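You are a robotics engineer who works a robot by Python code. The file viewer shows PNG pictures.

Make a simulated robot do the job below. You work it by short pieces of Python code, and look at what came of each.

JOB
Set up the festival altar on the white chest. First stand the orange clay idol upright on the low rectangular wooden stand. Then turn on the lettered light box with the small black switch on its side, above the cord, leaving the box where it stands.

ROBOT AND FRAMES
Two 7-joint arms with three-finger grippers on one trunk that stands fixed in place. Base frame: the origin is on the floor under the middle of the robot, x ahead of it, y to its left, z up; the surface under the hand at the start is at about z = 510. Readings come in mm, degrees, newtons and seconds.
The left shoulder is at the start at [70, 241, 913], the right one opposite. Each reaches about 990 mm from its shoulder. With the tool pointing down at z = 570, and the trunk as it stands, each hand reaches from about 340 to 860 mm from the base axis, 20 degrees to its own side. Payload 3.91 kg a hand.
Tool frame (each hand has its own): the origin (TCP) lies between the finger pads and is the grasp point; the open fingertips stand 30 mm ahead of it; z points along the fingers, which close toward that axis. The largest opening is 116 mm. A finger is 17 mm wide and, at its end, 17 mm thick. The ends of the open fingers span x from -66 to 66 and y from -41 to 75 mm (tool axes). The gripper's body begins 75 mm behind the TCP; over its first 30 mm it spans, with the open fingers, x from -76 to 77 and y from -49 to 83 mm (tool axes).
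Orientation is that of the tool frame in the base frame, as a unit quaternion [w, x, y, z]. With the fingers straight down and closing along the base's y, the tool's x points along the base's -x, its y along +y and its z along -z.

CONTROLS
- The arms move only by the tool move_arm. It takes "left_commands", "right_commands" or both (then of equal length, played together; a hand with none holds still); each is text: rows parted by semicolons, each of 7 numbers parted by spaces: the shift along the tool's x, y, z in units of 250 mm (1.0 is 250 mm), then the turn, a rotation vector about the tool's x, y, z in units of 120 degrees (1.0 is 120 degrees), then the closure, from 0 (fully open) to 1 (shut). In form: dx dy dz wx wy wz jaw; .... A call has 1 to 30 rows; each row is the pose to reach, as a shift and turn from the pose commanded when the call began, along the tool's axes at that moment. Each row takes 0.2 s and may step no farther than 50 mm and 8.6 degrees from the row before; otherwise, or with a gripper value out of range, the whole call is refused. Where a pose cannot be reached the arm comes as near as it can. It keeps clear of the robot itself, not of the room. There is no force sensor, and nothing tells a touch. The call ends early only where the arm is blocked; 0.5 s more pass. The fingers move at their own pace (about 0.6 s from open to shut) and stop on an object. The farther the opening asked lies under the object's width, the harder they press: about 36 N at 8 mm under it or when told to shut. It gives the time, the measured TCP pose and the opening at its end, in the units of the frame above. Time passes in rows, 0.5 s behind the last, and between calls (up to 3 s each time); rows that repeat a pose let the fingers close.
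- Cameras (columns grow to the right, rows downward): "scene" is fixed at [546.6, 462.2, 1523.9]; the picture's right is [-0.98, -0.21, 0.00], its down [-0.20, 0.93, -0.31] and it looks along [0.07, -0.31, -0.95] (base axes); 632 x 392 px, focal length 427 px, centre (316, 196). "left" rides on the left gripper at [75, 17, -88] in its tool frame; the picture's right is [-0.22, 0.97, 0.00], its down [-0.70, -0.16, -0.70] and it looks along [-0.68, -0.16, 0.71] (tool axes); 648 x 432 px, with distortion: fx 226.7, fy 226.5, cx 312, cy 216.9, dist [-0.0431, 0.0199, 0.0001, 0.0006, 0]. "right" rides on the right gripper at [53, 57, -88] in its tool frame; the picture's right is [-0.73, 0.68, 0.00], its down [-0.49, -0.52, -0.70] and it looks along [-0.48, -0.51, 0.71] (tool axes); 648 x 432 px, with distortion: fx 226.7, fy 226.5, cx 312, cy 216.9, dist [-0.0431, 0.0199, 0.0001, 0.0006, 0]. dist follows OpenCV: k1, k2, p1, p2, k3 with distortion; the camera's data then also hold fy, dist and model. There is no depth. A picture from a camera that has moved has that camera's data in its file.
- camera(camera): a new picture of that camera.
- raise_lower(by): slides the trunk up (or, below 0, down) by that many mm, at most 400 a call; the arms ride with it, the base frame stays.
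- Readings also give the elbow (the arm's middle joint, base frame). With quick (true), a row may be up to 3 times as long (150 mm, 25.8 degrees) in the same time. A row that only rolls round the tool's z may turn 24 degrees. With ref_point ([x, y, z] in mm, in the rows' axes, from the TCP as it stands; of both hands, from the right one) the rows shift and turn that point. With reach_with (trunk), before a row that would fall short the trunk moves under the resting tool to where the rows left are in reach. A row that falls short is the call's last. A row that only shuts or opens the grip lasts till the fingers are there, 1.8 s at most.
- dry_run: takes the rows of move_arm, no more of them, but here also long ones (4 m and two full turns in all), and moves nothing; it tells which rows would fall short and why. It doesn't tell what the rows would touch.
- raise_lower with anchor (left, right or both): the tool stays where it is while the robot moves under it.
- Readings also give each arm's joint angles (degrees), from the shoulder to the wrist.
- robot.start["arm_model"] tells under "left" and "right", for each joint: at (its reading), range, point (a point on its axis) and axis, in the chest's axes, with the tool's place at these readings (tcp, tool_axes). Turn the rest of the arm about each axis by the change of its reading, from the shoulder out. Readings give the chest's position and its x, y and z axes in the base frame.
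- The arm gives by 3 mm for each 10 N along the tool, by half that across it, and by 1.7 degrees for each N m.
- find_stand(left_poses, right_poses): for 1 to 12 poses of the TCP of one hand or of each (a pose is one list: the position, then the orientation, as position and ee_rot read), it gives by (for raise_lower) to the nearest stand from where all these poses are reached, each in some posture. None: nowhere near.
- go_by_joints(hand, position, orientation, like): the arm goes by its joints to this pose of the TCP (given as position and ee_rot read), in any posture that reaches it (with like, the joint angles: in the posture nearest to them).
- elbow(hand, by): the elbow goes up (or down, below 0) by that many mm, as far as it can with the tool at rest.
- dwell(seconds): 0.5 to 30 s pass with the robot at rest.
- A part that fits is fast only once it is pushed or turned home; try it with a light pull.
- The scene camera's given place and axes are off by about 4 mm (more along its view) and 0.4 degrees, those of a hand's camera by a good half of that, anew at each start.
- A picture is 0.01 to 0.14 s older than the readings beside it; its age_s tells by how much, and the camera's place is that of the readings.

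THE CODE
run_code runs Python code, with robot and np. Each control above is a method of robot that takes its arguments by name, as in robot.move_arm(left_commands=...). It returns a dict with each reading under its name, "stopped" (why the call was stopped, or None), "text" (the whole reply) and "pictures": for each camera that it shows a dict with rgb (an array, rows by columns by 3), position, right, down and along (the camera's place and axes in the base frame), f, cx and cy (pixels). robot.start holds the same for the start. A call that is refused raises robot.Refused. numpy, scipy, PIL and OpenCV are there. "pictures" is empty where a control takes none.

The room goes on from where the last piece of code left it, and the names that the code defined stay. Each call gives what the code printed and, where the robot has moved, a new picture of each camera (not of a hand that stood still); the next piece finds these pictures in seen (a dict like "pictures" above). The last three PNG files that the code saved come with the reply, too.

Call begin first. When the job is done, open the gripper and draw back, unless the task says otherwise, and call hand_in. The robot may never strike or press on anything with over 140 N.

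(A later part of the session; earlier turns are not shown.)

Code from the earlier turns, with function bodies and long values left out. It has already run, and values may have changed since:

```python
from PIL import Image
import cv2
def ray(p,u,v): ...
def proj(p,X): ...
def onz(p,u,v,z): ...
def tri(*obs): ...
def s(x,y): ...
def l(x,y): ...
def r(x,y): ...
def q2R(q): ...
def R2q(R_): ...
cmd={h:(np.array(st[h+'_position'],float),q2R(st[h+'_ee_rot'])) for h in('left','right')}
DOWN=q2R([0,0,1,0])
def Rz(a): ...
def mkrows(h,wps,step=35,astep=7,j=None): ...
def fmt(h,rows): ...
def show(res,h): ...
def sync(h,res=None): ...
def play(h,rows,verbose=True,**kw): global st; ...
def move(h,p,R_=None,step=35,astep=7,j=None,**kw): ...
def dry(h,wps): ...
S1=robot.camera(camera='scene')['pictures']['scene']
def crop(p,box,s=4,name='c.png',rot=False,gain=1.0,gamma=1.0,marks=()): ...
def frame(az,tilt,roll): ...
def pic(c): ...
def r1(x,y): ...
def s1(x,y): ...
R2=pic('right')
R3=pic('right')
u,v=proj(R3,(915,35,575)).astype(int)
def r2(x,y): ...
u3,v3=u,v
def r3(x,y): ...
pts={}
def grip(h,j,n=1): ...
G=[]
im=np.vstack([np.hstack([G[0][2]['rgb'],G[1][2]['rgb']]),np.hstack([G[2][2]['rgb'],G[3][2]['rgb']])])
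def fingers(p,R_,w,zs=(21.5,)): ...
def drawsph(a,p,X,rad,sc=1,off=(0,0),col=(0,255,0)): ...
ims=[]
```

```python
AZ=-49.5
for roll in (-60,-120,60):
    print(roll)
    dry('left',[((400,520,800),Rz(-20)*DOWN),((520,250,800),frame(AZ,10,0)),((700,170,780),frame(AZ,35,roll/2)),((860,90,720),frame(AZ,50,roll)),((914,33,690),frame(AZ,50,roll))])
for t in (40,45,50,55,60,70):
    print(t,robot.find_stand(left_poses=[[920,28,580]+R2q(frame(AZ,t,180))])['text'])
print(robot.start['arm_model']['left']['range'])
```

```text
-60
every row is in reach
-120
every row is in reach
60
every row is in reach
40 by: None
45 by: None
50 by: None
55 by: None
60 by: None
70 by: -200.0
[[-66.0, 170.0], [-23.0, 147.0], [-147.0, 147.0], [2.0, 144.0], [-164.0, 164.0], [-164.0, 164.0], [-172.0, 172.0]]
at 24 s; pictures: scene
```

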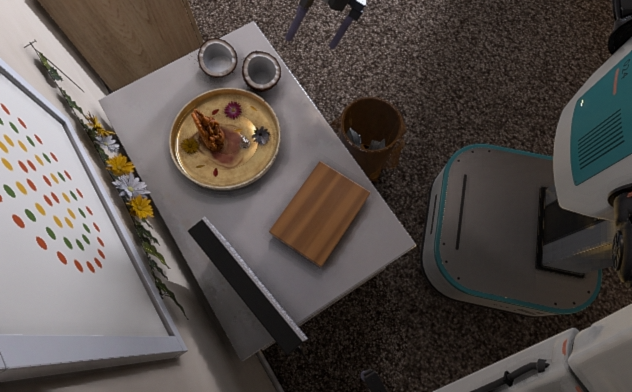

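```python
play('left',mkrows('left',[((400,520,810),Rz(-20)*DOWN),((520,250,810),frame(AZ,10,0)),((700,170,790),frame(AZ,35,-60)),((860,90,730),frame(AZ,50,-120))]))
L2=pic('left')
def cropat(p,X,hw=70,s=7,name='a.png',**kw):
    u,v=proj(p,X).astype(int); box=(u-hw,v-hw,u+hw,v+hw); crop(p,box,s,name,**kw)
    return lambda x,y:(p,box[0]+x/s-.5,box[1]+y/s-.5)
l2=cropat(L2,(915,35,575),gamma=0.7)
print(L2['position'])
```

```text
left pos [860.0, 88.1, 731.5] rot [0.346, 0.902, 0.082, 0.246] w 116.1 J [108.6, 24.7, 48.8, 65.6, -12.9, -29.5, -162.0] elb [404.7, 373.8, 1002.1] chest [4.5, 0.4, 912.3] stopped None
  err [ 0.  -1.9  1.5] 0.28
[881.5 150.  828.1]
at 32 s; pictures: scene, left, a.png
```

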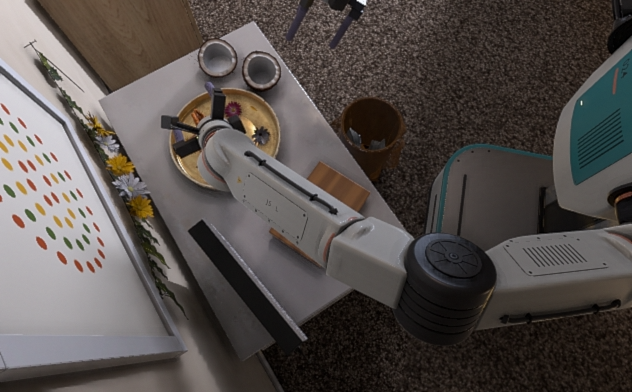

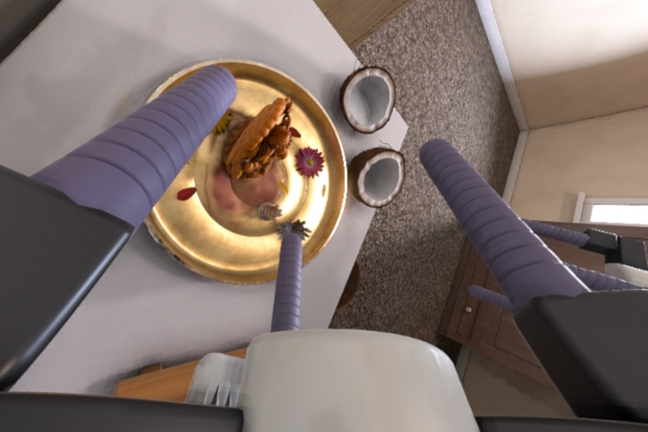

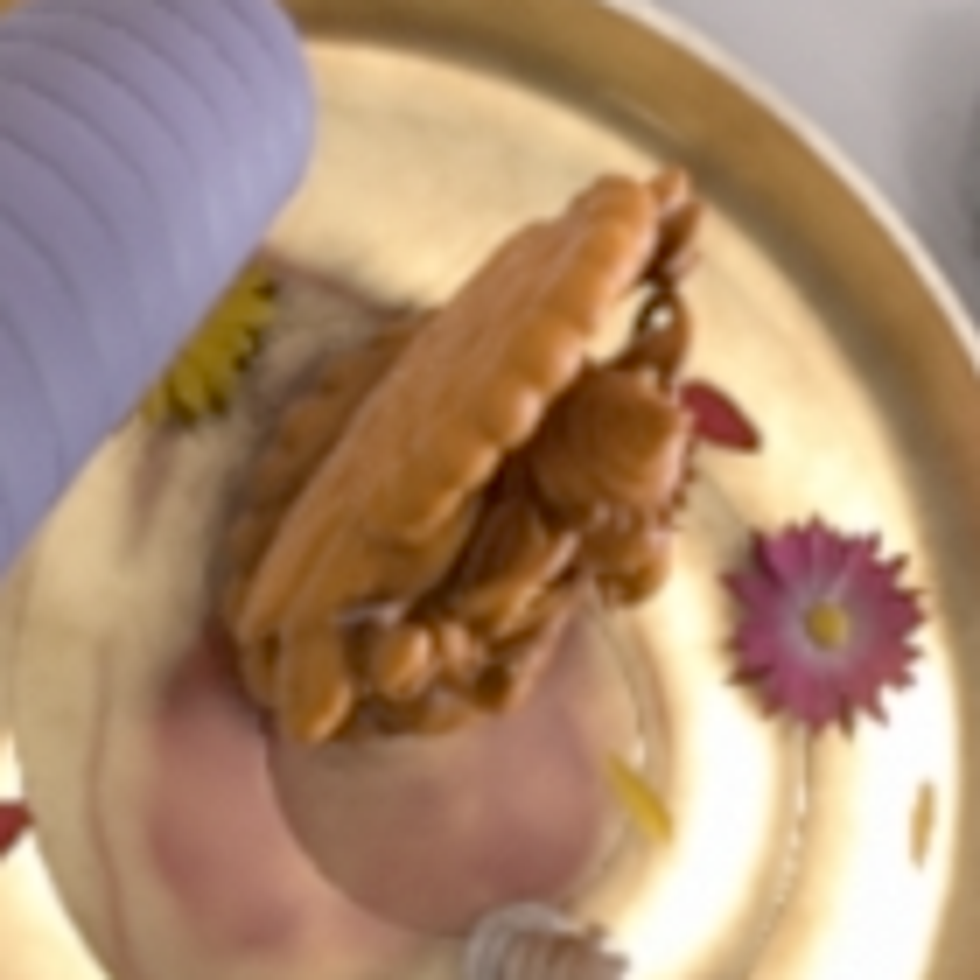

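```python
S2=pic('scene')
a=np.hstack([S1['rgb'][200:370,170:330],S2['rgb'][200:370,170:330]])
Image.fromarray(a).resize((1280,680),Image.BICUBIC).save('b.png')
wps=[((930,80,700),frame(-40,60,-95))]
dry('left',wps)
play('left',mkrows('left',wps))
L3=pic('left');print(L3['position'])
l3=cropat(L3,(915,35,575),gamma=0.7)
```

```text
every row is in reach
left pos [931.3, 79.8, 701.2] rot [0.445, 0.8, 0.331, 0.231] w 116.1 J [96.1, 19.1, 56.5, 50.3, -8.2, -19.6, -147.7] elb [430.4, 332.2, 932.3] chest [5.1, 0.5, 914.0] stopped None
  err [ 1.3 -0.2  1.2] 0.17
[930.  177.  765.1]
at 33 s; pictures: scene, left, b.png, a.png
```

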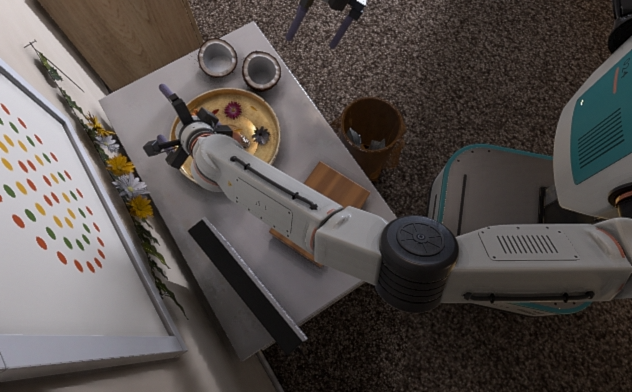

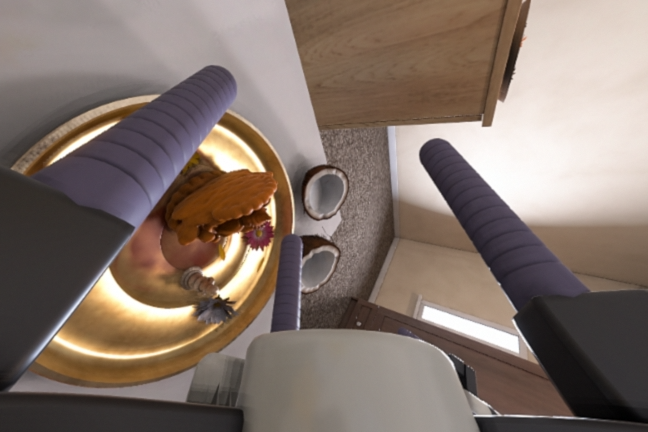

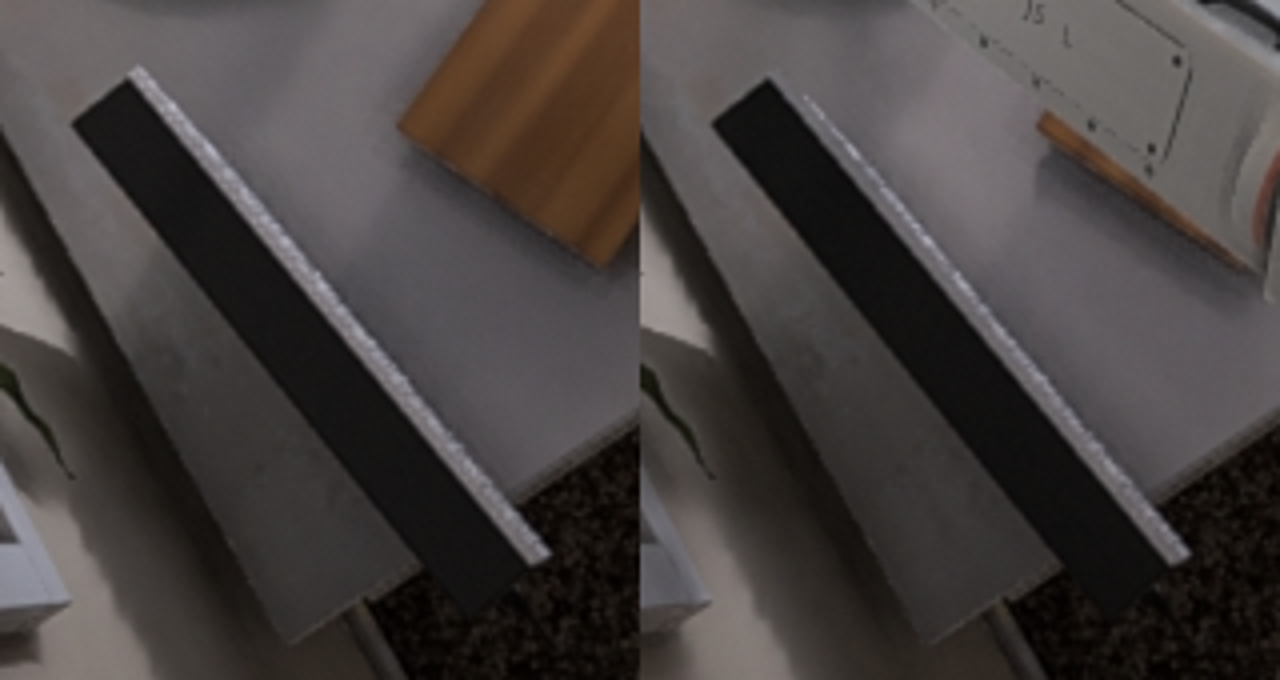

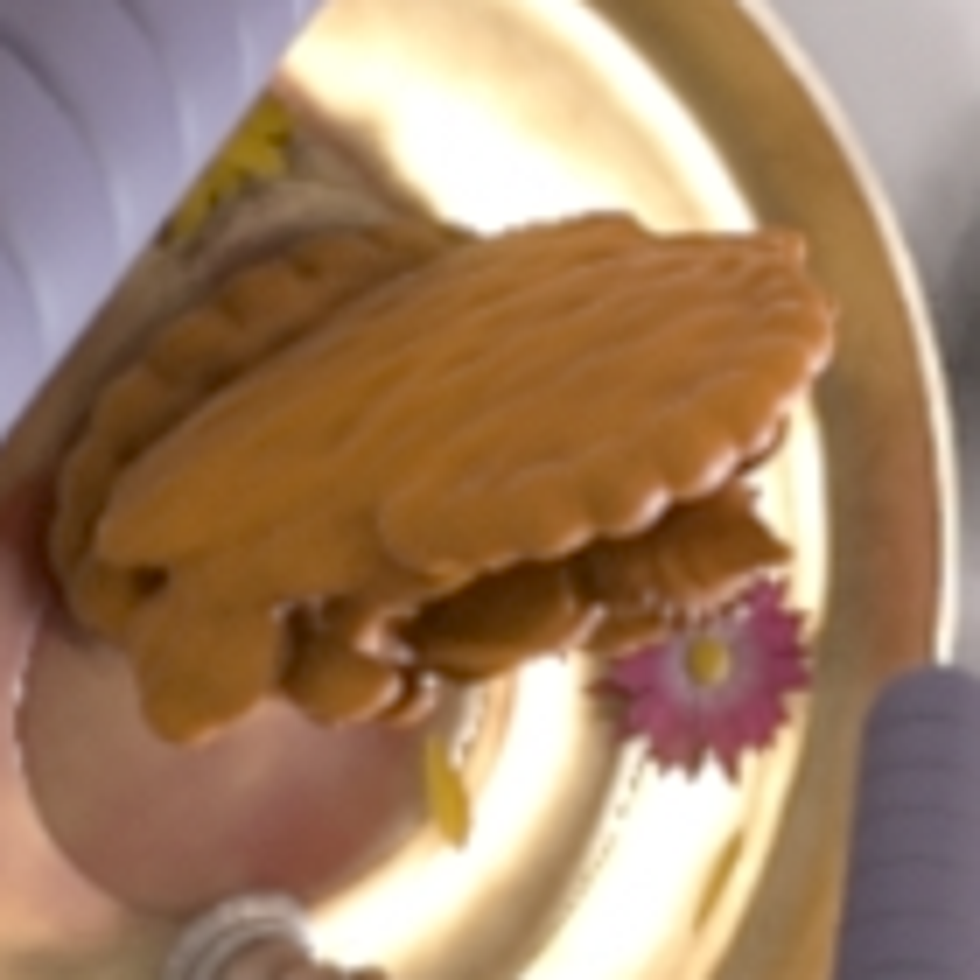

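```python
O=np.array([914,33.5,519.]);fA=np.radians(220.5)
Fv=np.array([np.cos(fA),np.sin(fA),0]);Uv=np.array([np.sin(fA),-np.cos(fA),0]);Zv=np.array([0,0,1.])
B=np.array([Fv,Uv,Zv]);print(B)
toI=lambda X:B@(np.array(X)-O); frI=lambda f,u,z:O+B.T@np.array([f,u,z],float)
def onplane(o_,n,X0):
    o,d=ray(*o_);return o+d*((X0-o)@n)/(d@n)
for n in pts: print(n,toI(pts[n]))
print('crown L',toI(tri(l2(668,428),l3(790,549))[0]),tri(l2(668,428),l3(790,549))[1])
print('crown all',toI(tri(l2(668,428),l3(790,549),r2(518,695),r3(342,578))[0]),tri(l2(668,428),l3(790,549),r2(518,695),r3(342,578))[1])
print('pink L',tri(l2(826,626),l3(706,660)))
print('axe near',toI(tri(l2(312,742),l3(175,742),r2(826,440))[0]),tri(l2(312,742),l3(175,742),r2(826,440))[1])
print('axe far',toI(tri(l2(680,172),l3(800,235),r2(277,545))[0]),tri(l2(680,172),l3(800,235),r2(277,545))[1])
print('slab corner',toI(tri(l2(242,635),l3(100,545))[0]),tri(l2(242,635),l3(100,545))[1])
print('halo junction',toI(tri(l2(385,520),l3(382,520))[0]),tri(l2(385,520),l3(382,520))[1])
for q in [(213,243),(275,385),(370,570),(545,450),(283,490),(490,325)]: print('scene',q,toI(onplane(s1(*q),Uv,O)))
# rectified front and back views
def rect(p,f0,name):
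    us=np.arange(-70,70,.2);zs=np.arange(125,-10,-.2)
    UU,ZZ=np.meshgrid(us,zs);X=O+f0*Fv+UU[...,None]*Uv+ZZ[...,None]*Zv
    m=proj(p,X.reshape(-1,3)).astype(np.float32)
    a=cv2.remap(p['rgb'],m[0].reshape(UU.shape),m[1].reshape(UU.shape),cv2.INTER_CUBIC)
    for k in range(-60,70,20): cv2.line(a,(int((k+70)*5),0),(int((k+70)*5),675),(0,255,0) if k==0 else (90,160,90),1)
    for k in range(0,125,20): cv2.line(a,(0,int((125-k)*5)),(700,int((125-k)*5)),(90,160,90),1)
    return a
Image.fromarray(np.hstack([rect(R2,-10,''),rect(L3,-17,'')])).save('a.png')
```

```text
[[-0.76 -0.65  0.  ]
 [-0.65  0.76  0.  ]
 [ 0.    0.    1.  ]]
pink [ 76.68 -43.13   6.  ]
redpetal [ 36.32 -63.01   3.  ]
dot [19.15  0.83 74.3 ]
crown [  1.27   0.82 104.6 ]
handR [19.3  27.14 41.5 ]
handL [ 19.89 -28.52  38.5 ]
upL [ -5.29 -42.92  74.8 ]
upR [-4.4  43.19 75.  ]
trunktip [ 21.77 -16.25  45.9 ]
silver [63.63 59.61 48.4 ]
axeL [ -9.09 -57.87  58.1 ]
earL [  4.8  -26.41  74.1 ]
earR [ 4.79 25.65 75.2 ]
halotop [-11.56  -4.48 107.5 ]
crown L [  2.46  -4.73 105.8 ] [1.6, 1.6]
crown all [  1.72  -1.55 107.1 ] [1.0, 3.6, 3.2, 1.3]
pink L (array([882.8, -55.8, 529.3]), [0.2, 0.2])
axe near [-4.93 56.28 61.2 ] [2.4, 2.4, 4.7]
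axe far [ -8.83 -62.64  61.1 ] [2.2, 2.7, 4.8]
slab corner [-17.84  39.21  30.8 ] [0.2, 0.2]
halo junction [-15.12  20.62  67.1 ] [0.2, 0.2]
scene (213, 243) [-22.86  -0.   135.37]
scene (275, 385) [-26.54   0.    68.83]
scene (370, 570) [-28.85  -0.   -35.08]
scene (545, 450) [ 26.46  -0.   -16.31]
scene (283, 490) [-37.81  -0.    21.83]
scene (490, 325) [26.84 -0.   52.41]
at 33 s; pictures: a.png
```

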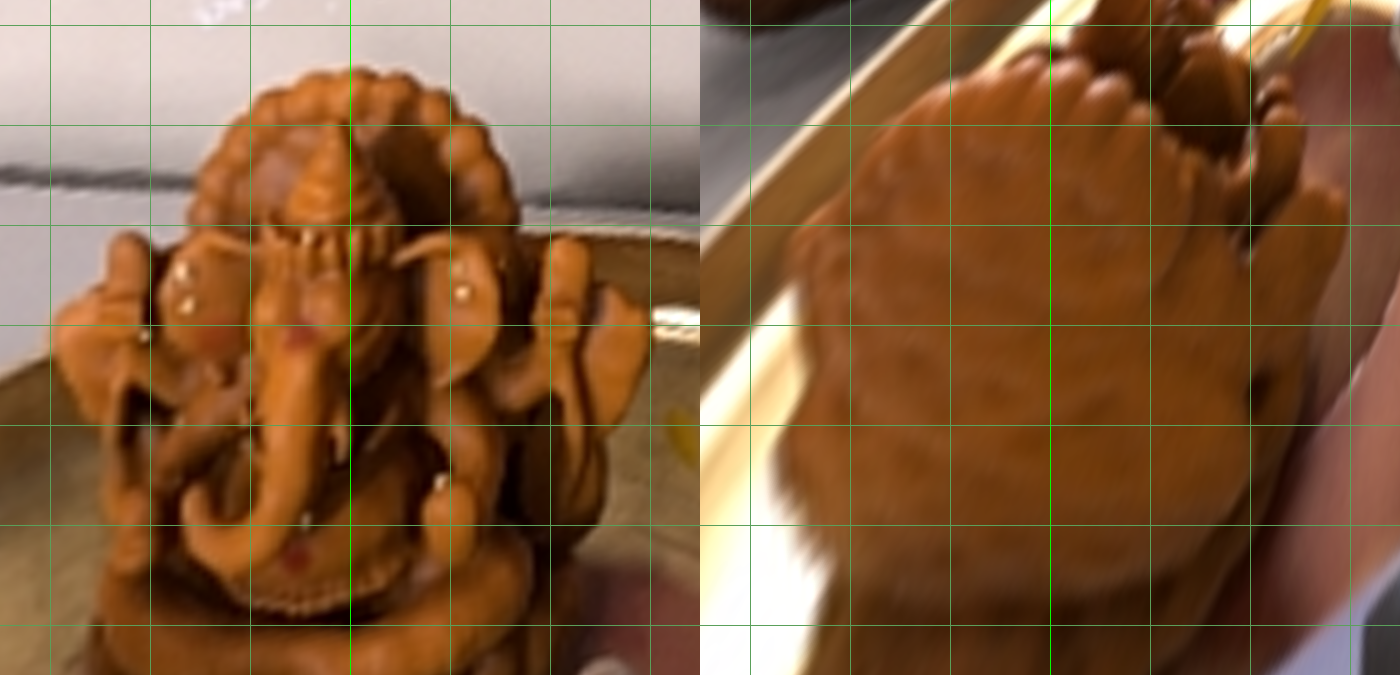

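```python
print('base front', [toI(onplane(r2(*q),Fv,frI(f,0,0))) for q,f in (((530,145),29),((535,190),26))])
print('base front R4'); 
TILT=56
RG=frame(AZ,TILT,-60); aG=RG.apply([0,0,1])
C=frI(-8.5,-1,73)
pre=C-aG*120
print(C,pre,[toI(X) for X in fingers(C-aG*12,RG,88,(30,))])
wps=[((880,90,730),frame(AZ,TILT,-60)),(pre,RG)]
dry('left',wps)
play('left',mkrows('left',wps[:1]))
res=robot.raise_lower(by=-100,anchor='both');st=res;show(res,'left');show(res,'right')
```

```text
base front [array([29.  , 13.91,  8.97]), array([26.  , 13.81, 16.27])]
base front R4
[921.11  38.26 592.  ] [856.5  113.91 659.1 ] [array([-34.75, -41.35, 100.63]), array([ 44.  , -15.92,  62.93]), array([-34.75,   9.5 ,  25.24])]
every row is in reach
left pos [880.2, 89.7, 731.2] rot [0.469, 0.72, 0.51, 0.042] w 116.1 J [105.8, 23.7, 48.2, 61.2, 3.8, -27.8, -119.2] elb [412.2, 367.1, 992.2] chest [5.1, 0.6, 913.9] stopped None
  err [ 0.2 -0.3  1.2] 0.24
left pos [879.8, 89.7, 731.6] rot [0.469, 0.721, 0.508, 0.043] w 116.1 J [116.3, 22.1, 43.5, 61.4, 6.8, -34.3, -110.9] elb [398.2, 362.2, 947.2] chest [3.6, 0.6, 813.4] stopped None
right pos [698.5, -192.0, 740.3] rot [0.259, -0.666, 0.7, -0.016] w 115.3 J [147.0, 30.5, 25.4, 97.0, -21.1, -43.6, -54.4] elb [271.2, -414.9, 1070.4] chest [3.6, 0.6, 813.4] stopped None
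at 37 s; pictures: scene, left
```

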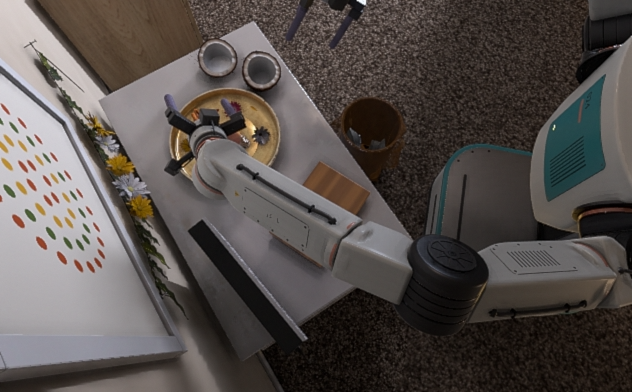

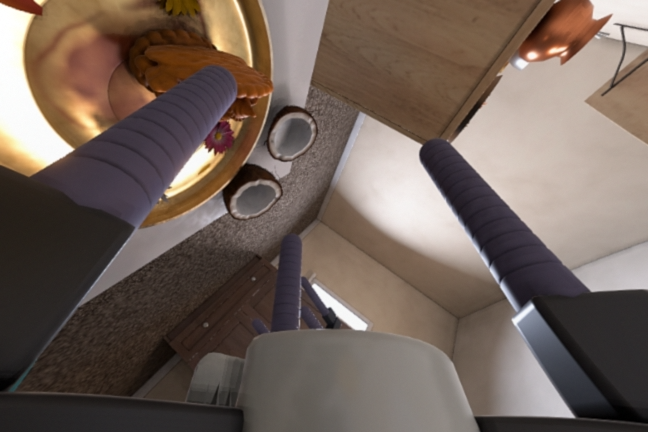

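```python
move('right',(765,-95,680),frame(40,35,47))
pre=C-aG*85+np.array([0,0,10])
move('left',pre,RG,step=20)
L4=pic('left');R5=pic('right')
l4=cropat(L4,frI(0,0,60),hw=110,s=4,name='a.png',gamma=0.7,marks=[frI(1,0,106),frI(-20,0,111),frI(-7,58,59),frI(-18,39,31)])
r5=cropat(R5,frI(0,20,60),hw=110,s=4,name='b.png',gamma=0.7,rot=True,marks=[frI(1,0,106),frI(19,0,74)]+fingers(st['left_position'],q2R(st['left_ee_rot']),116,(30,)))
```

```text
right pos [763.7, -98.2, 680.8] rot [0.3, -0.657, 0.692, -0.017] w 115.3 J [132.7, 19.6, 30.8, 87.0, -22.6, -31.0, -55.0] elb [350.6, -349.3, 1035.7] chest [3.7, 0.9, 813.4] stopped None
  err [-1.3 -3.2  0.8] 0.16
left pos [875.6, 91.0, 650.2] rot [0.47, 0.721, 0.508, 0.043] w 116.1 J [108.9, 24.2, 46.5, 63.3, 4.8, -28.0, -118.4] elb [405.0, 372.2, 904.0] chest [3.9, 1.0, 813.4] stopped None
  err [ 0.25 -0.84  0.67] 0.34
at 40 s; pictures: scene, right, left, a.png, b.png
```

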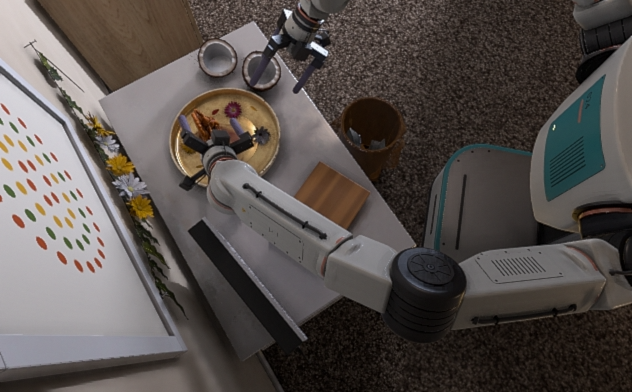

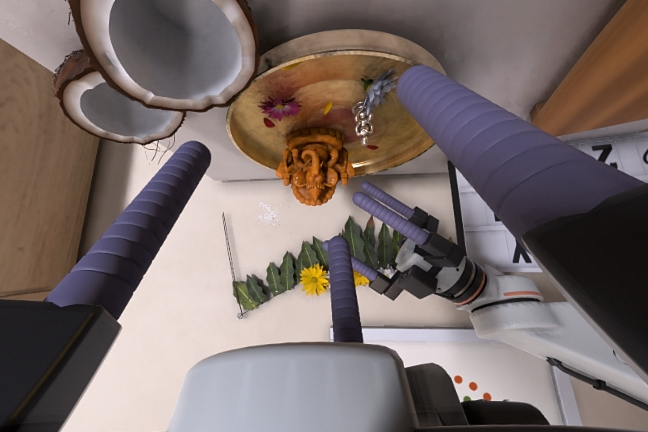

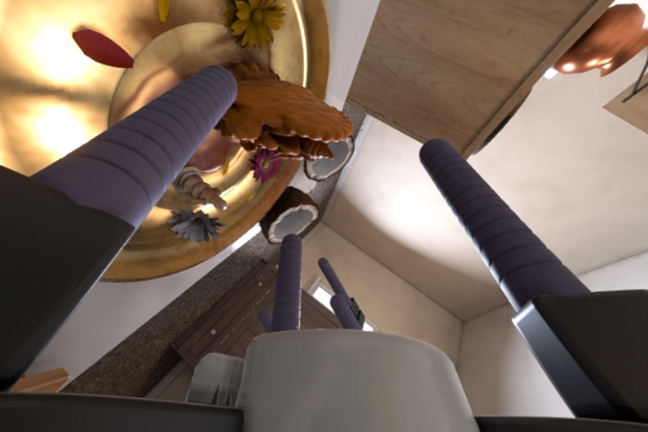

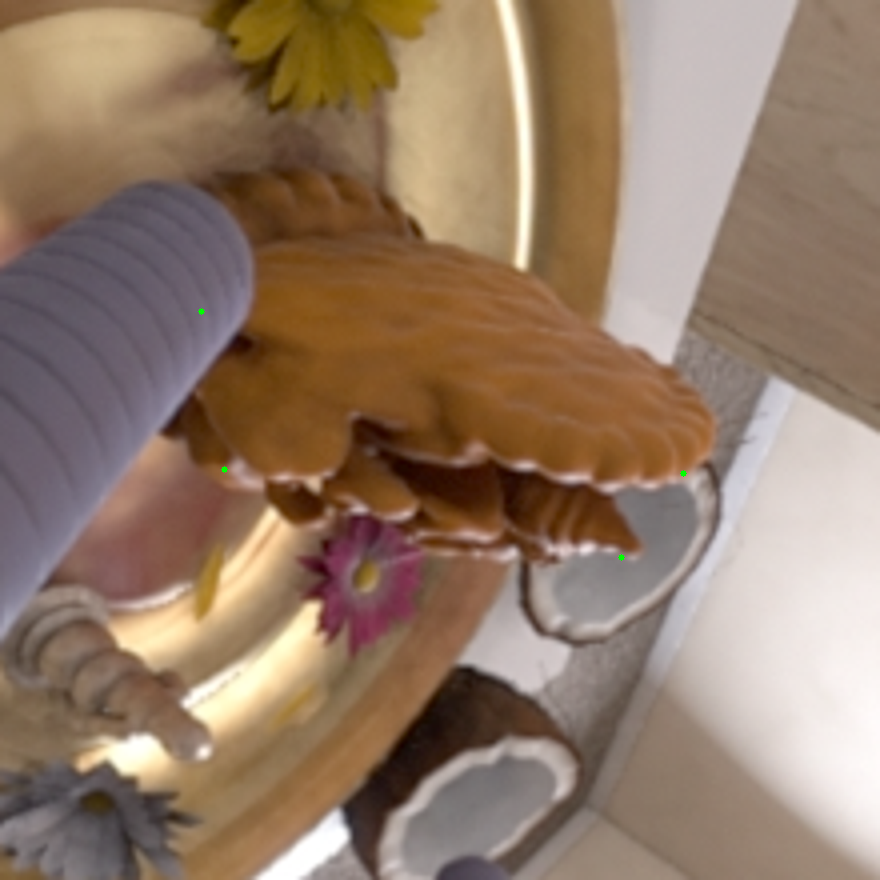

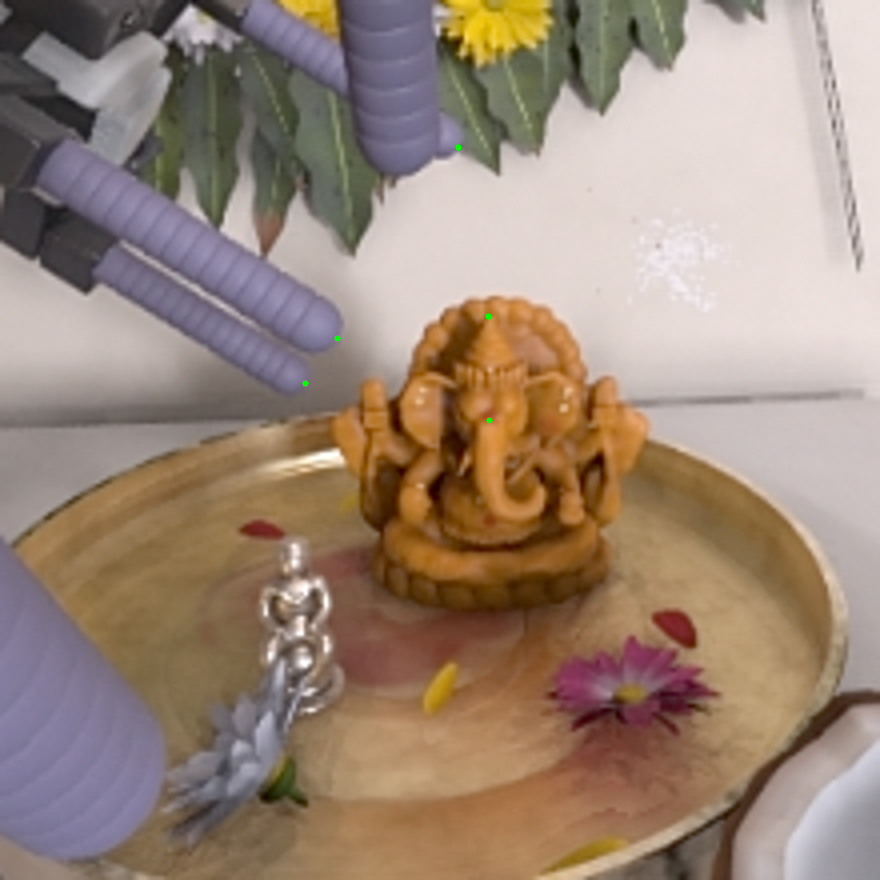

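```python
print('petal',tri(r5(441,690),r1(455,290),l4(208,585)), tri(r5(675,628),r1(142,470),r2(157,200),r3(795,138)))
print('petal2',tri(r5(262,530),r1(895,578),r(948,140)))
for f in (24,27,30,33): print(f,toI(onplane(r5(492,610),Fv,frI(f,0,0))))
jw=lambda w:1-w/116.2
grip('left',jw(96))
move('left',C-aG*45+np.array([0,0,10]),RG,step=15,verbose=False)
move('left',C-aG*18+np.array([0,0,8]),RG,step=10)
L5=pic('left');R6=pic('right')
print([toI(X) for X in fingers(st['left_position'],q2R(st['left_ee_rot']),st['left_width'],(30,))])
l5=cropat(L5,frI(0,0,60),hw=140,s=3,name='a.png',gamma=0.7,marks=[frI(1,0,106)])
r6=cropat(R6,frI(0,20,60),hw=80,s=6,name='b.png',gamma=0.7,rot=True,marks=[frI(1,0,106),frI(19,0,74)]+fingers(st['left_position'],q2R(st['left_ee_rot']),96,(30,)))
```

```text
petal (array([848.1,  13.5, 605. ]), [73.2, 48.9, 57.3]) (array([827.9, -51.4, 643.8]), [72.8, 7.2, 33.0, 85.5])
petal2 (array([808.6,  13.4, 655.1]), [85.9, 31.3, 57.1])
24 [ 24.    32.67 127.71]
27 [ 27.    32.31 128.34]
30 [ 30.    31.96 128.97]
33 [ 33.   31.6 129.6]
left pos [911.9, 48.1, 611.3] rot [0.469, 0.721, 0.509, 0.042] w 95.8 J [99.7, 14.8, 49.5, 47.2, 6.4, -32.0, -118.0] elb [434.7, 312.3, 855.1] chest [4.0, 0.8, 813.4] stopped None
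  err [ 0.48 -1.51  1.23] 0.21
[array([-36.03, -39.7 , 116.12]), array([ 48.59, -12.35,  75.68]), array([-36.  ,  14.69,  34.98])]
at 42 s; pictures: scene, left, a.png, b.png
```

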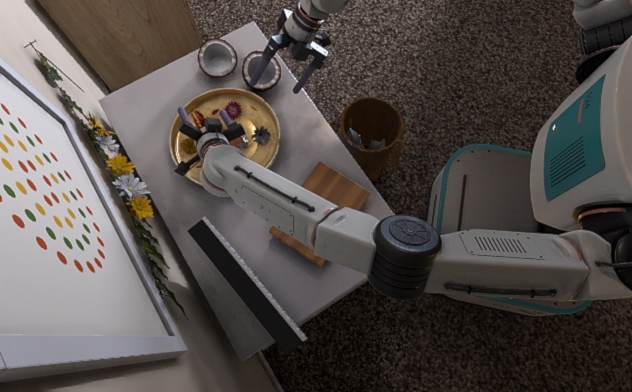

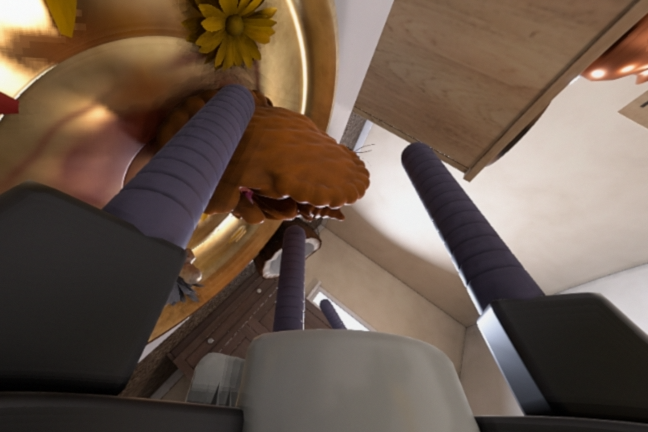

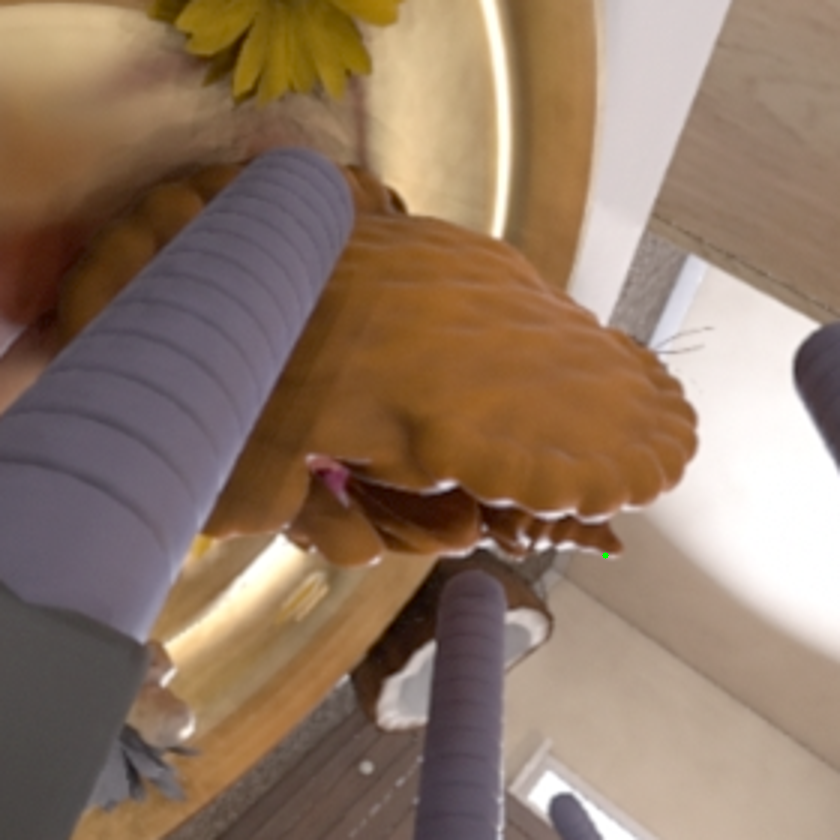

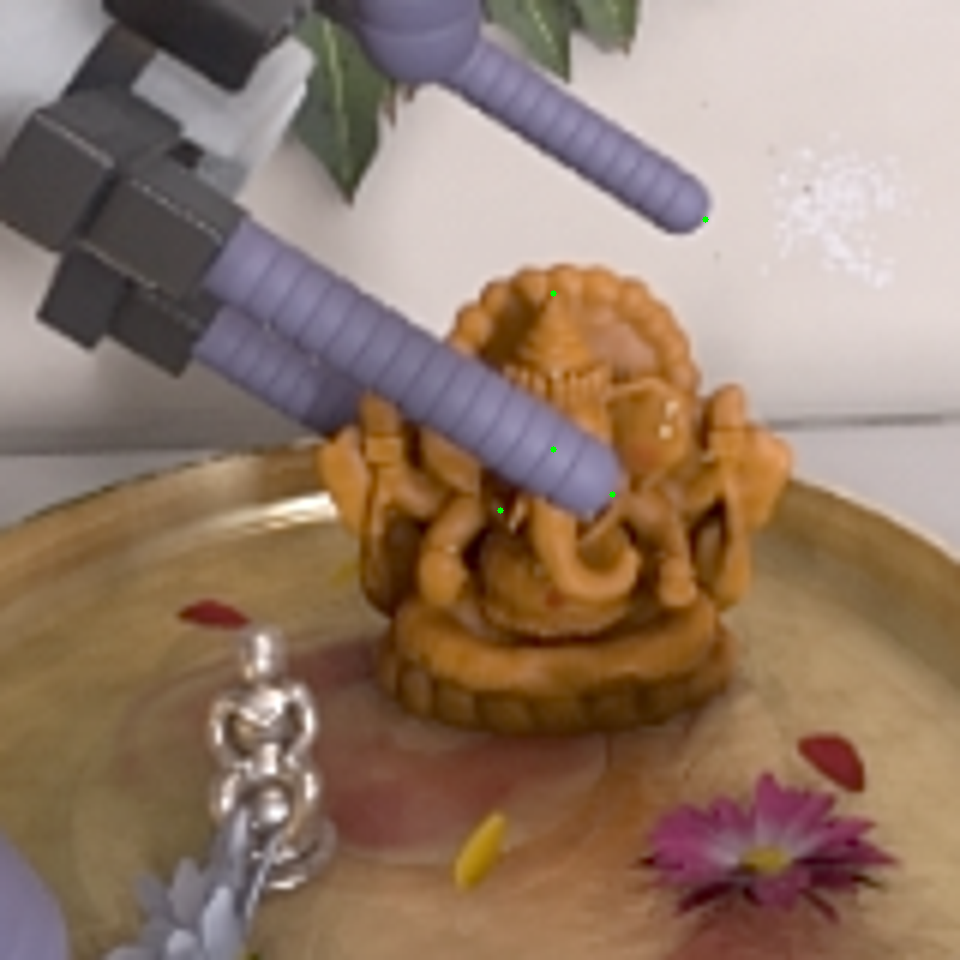

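```python
def cropat(p,X,hw=70,s=7,name='a.png',rot=False,**kw):
    u,v=proj(p,X).astype(int); box=(u-hw,v-hw,u+hw,v+hw); crop(p,box,s,name,rot=rot,**kw)
    n=2*hw*s
    if rot: return lambda x,y:(p,box[0]+(n-x)/s-.5,box[1]+(n-y)/s-.5)
    return lambda x,y:(p,box[0]+x/s-.5,box[1]+y/s-.5)
r6=cropat(R6,frI(0,20,60),hw=80,s=6,name='/tmp/x.png',rot=True)
print('petal',tri(r6(481,850),r1(455,290),l4(208,585)), tri(r6(832,762),r1(142,470),r2(157,200),r3(795,138)))
print('petal2',tri(r6(214,615),r1(895,578),r(948,140)))
for f in (24,27,30,33): print(f,toI(onplane(r6(555,733),Fv,frI(f,0,0))),toI(onplane(r2(475,152),Fv,frI(f,0,0))),toI(onplane(r3(728,450),Fv,frI(f,0,0))))
X,e=tri(l5(623,550),l4(641,550),l3(790,549),l2(668,428));print('crown',toI(X),e)
X,e=tri(l5(408,438),l4(430,400),l3(382,520));print('dimple',toI(X),e)
# plane sweep over the back
def patch(p,f0):
    us=np.arange(-22,22,.5);zs=np.arange(104,55,-.5)
    UU,ZZ=np.meshgrid(us,zs);X=O+f0*Fv+UU[...,None]*Uv+ZZ[...,None]*Zv
    m=proj(p,X.reshape(-1,3)).astype(np.float32)
    a=cv2.remap(p['rgb'].astype(np.float32).mean(2),m[0].reshape(UU.shape),m[1].reshape(UU.shape),cv2.INTER_CUBIC)
    a=cv2.GaussianBlur(a,(0,0),1.5)-cv2.GaussianBlur(a,(0,0),6);return (a-a.mean())/a.std()
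for f0 in range(-28,-10,2): print(f0,[round(float((patch(a,f0)*patch(b,f0)).mean()),2) for a,b in ((L3,L5),(L4,L5),(L3,L4))])
Image.fromarray(np.hstack([rect(L4,-19,''),rect(L5,-19,'')])).save('a.png')
```

```text
petal (array([854.7,   1.1, 524. ]), [1.1, 2.5, 3.1]) (array([926.9, -38.2, 523.1]), [1.0, 1.2, 0.4, 0.4])
petal2 (array([876.8, 127.7, 523.4]), [2.0, 1.0, 1.9])
24 [24.  -0.1  5.3] [24.    1.03  2.44] [24.    6.94  0.14]
27 [27.   -0.12  7.2 ] [27.    2.2   5.25] [27.    4.01  6.6 ]
30 [30.   -0.14  9.1 ] [30.    3.36  8.06] [30.    1.09 13.07]
33 [33.   -0.15 11.  ] [33.    4.53 10.87] [33.   -1.84 19.53]
crown [  0.9   -3.83 107.7 ] [0.2, 1.3, 1.1, 2.3]
dimple [-17.54  24.08  72.3 ] [1.7, 1.6, 0.9]
-28 [-0.03, 0.45, -0.1]
-26 [0.04, 0.31, -0.24]
-24 [0.43, -0.19, -0.32]
-22 [0.53, -0.15, -0.32]
-20 [0.09, 0.53, -0.05]
-18 [0.05, 0.76, -0.08]
-16 [0.29, 0.15, 0.03]
-14 [0.28, -0.19, 0.12]
-12 [-0.14, -0.08, 0.13]
at 42 s; pictures: x.png, a.png
```

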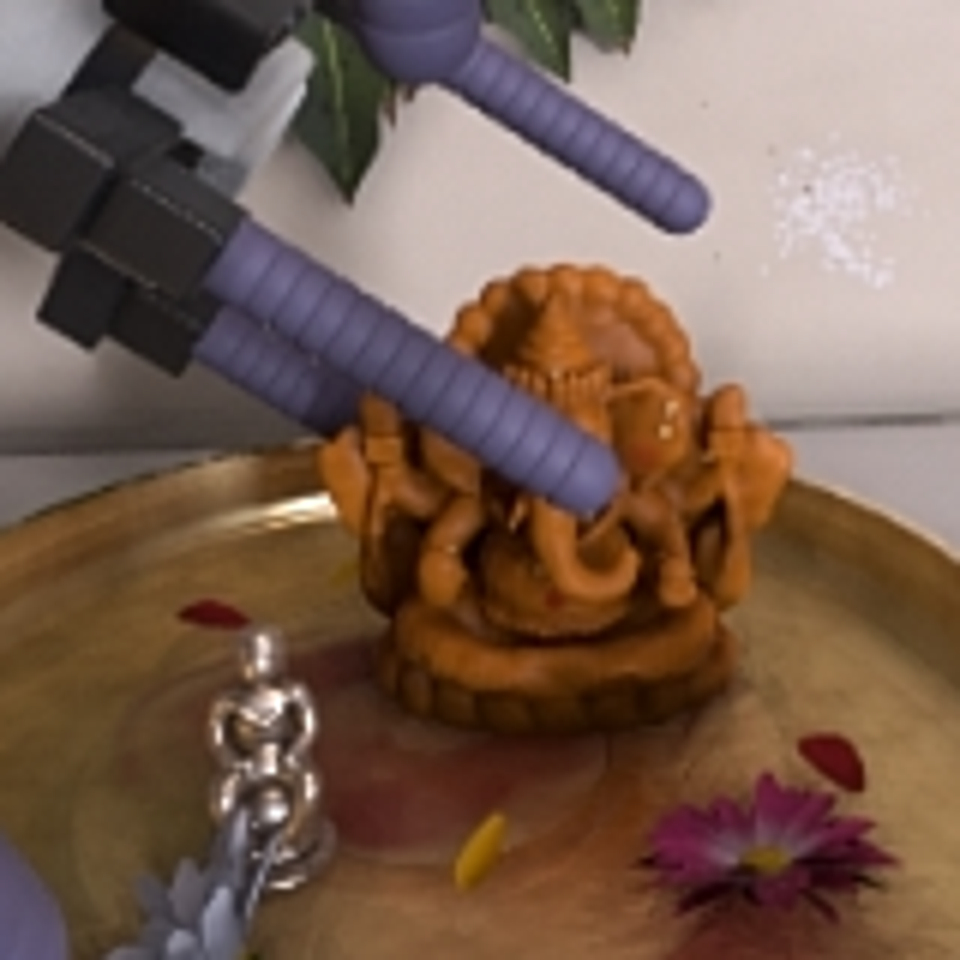

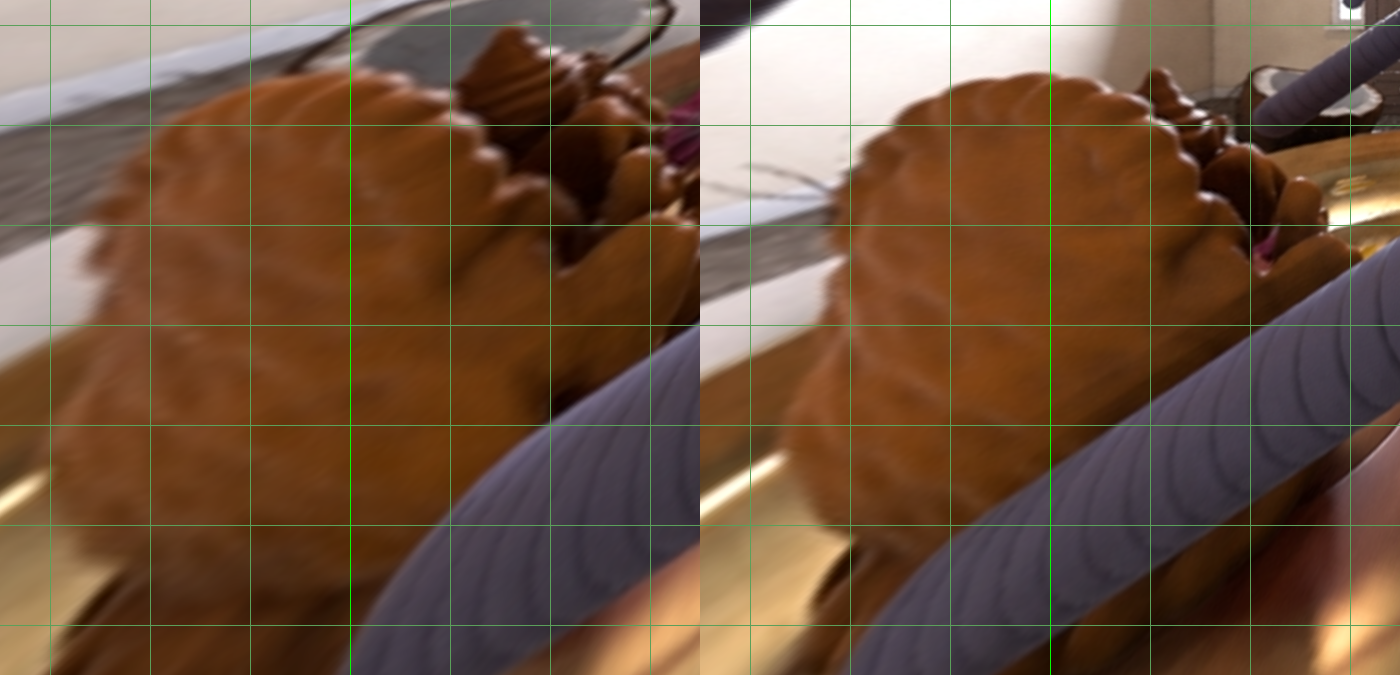

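```python
grip('left',jw(80))
tgt=frI(-8.4,-1,71)-aG*10+np.array([-0.4,1.2,-1.0])
move('left',tgt,RG,step=6)
print([toI(X) for X in fingers(st['left_position'],q2R(st['left_ee_rot']),st['left_width'],(30,))])
for w in (70,64,60,56):
    res=grip('left',jw(w)); print(w,res['left_width'],res['left_position'])
L6=pic('left');R7=pic('right')
l6=cropat(L6,frI(0,0,60),hw=140,s=3,name='a.png',gamma=0.7,marks=[frI(0.9,-3.8,107.7)])
r7=cropat(R7,frI(0,20,60),hw=80,s=6,name='b.png',gamma=0.7,rot=True,marks=[frI(1,0,106),frI(19,0,74)])
```

```text
left pos [914.9, 46.3, 595.0] rot [0.468, 0.721, 0.509, 0.041] w 79.8 J [97.4, 13.7, 50.3, 44.5, 6.6, -32.5, -119.0] elb [433.6, 306.8, 842.3] chest [4.0, 0.7, 813.4] stopped None
  err [-0.35  0.6   0.41] 0.24
[array([-33.12, -39.21,  93.94]), array([ 39.52, -15.61,  59.4 ]), array([-33.03,   7.6 ,  24.4 ])]
70 70.8 [915.3, 45.9, 595.5]
64 69.8 [914.9, 44.9, 596.6]
60 69.3 [915.0, 44.8, 596.7]
56 69.3 [915.1, 44.8, 596.7]
at 61 s; pictures: scene, left, a.png, b.png
```

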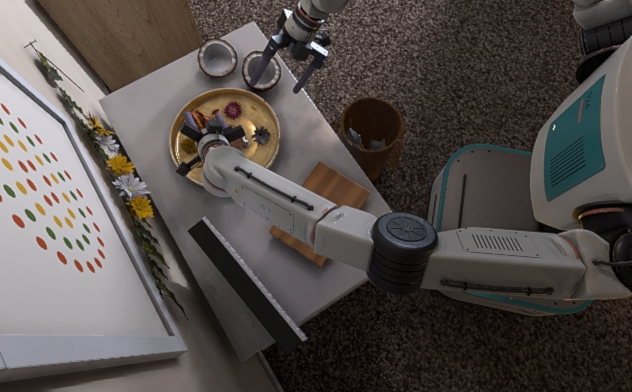

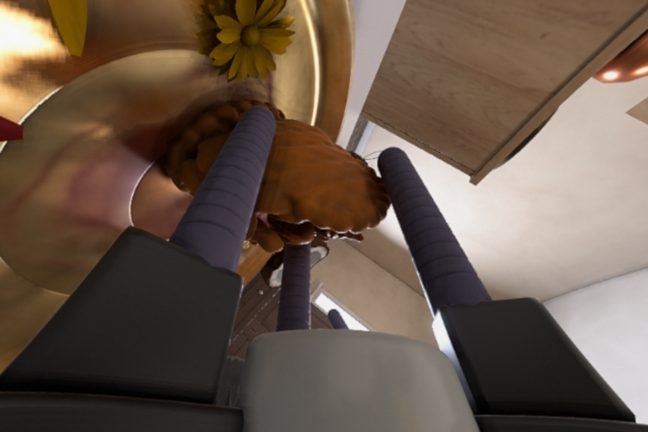

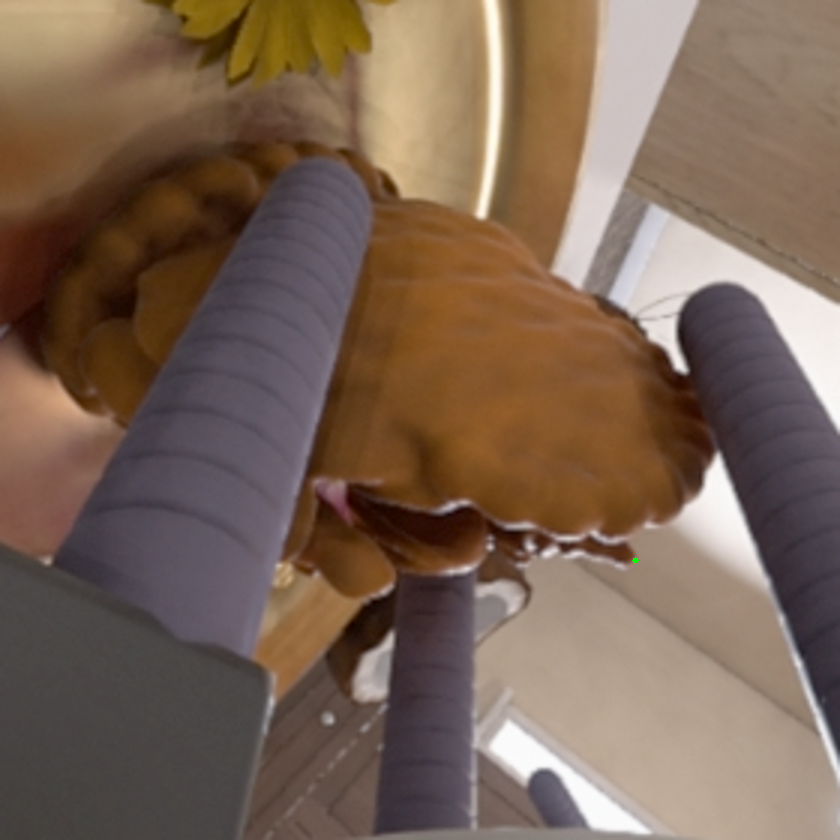

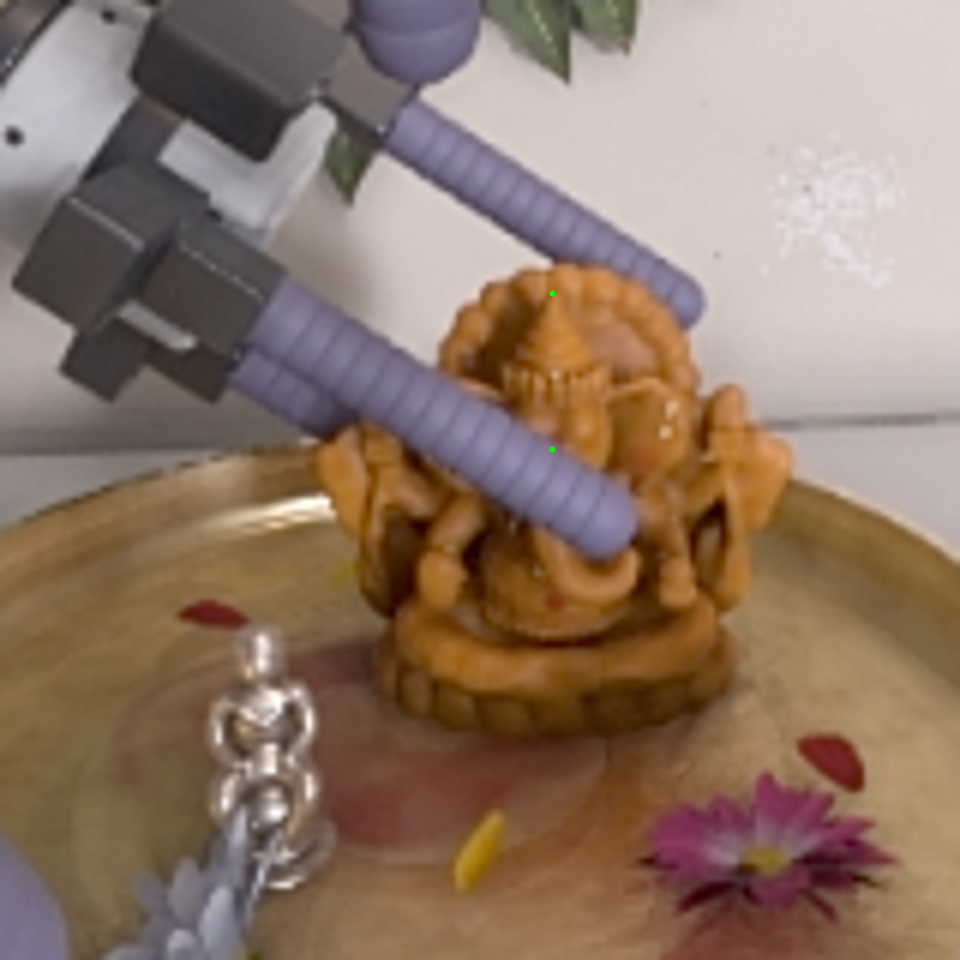

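```python
Pg=np.array(st['left_position']);Rg=q2R(st['left_ee_rot'])
p0=cmd['left'][0].copy()
move('left',p0+[0,0,22],RG,step=5)
L7=pic('left');R8=pic('right')
l7=cropat(L7,frI(0,0,80),hw=140,s=3,name='a.png',gamma=0.7)
r8=cropat(R8,frI(0,20,60),hw=80,s=6,name='b.png',gamma=0.7,rot=True)
```

```text
left pos [916.0, 46.0, 617.6] rot [0.467, 0.721, 0.51, 0.042] w 68.8 J [99.9, 13.8, 49.3, 45.6, 6.4, -33.3, -116.7] elb [431.1, 307.7, 854.8] chest [4.2, 1.1, 813.2] stopped None
  err [0.75 0.3  1.01] 0.13
at 64 s; pictures: scene, left, a.png, b.png
```

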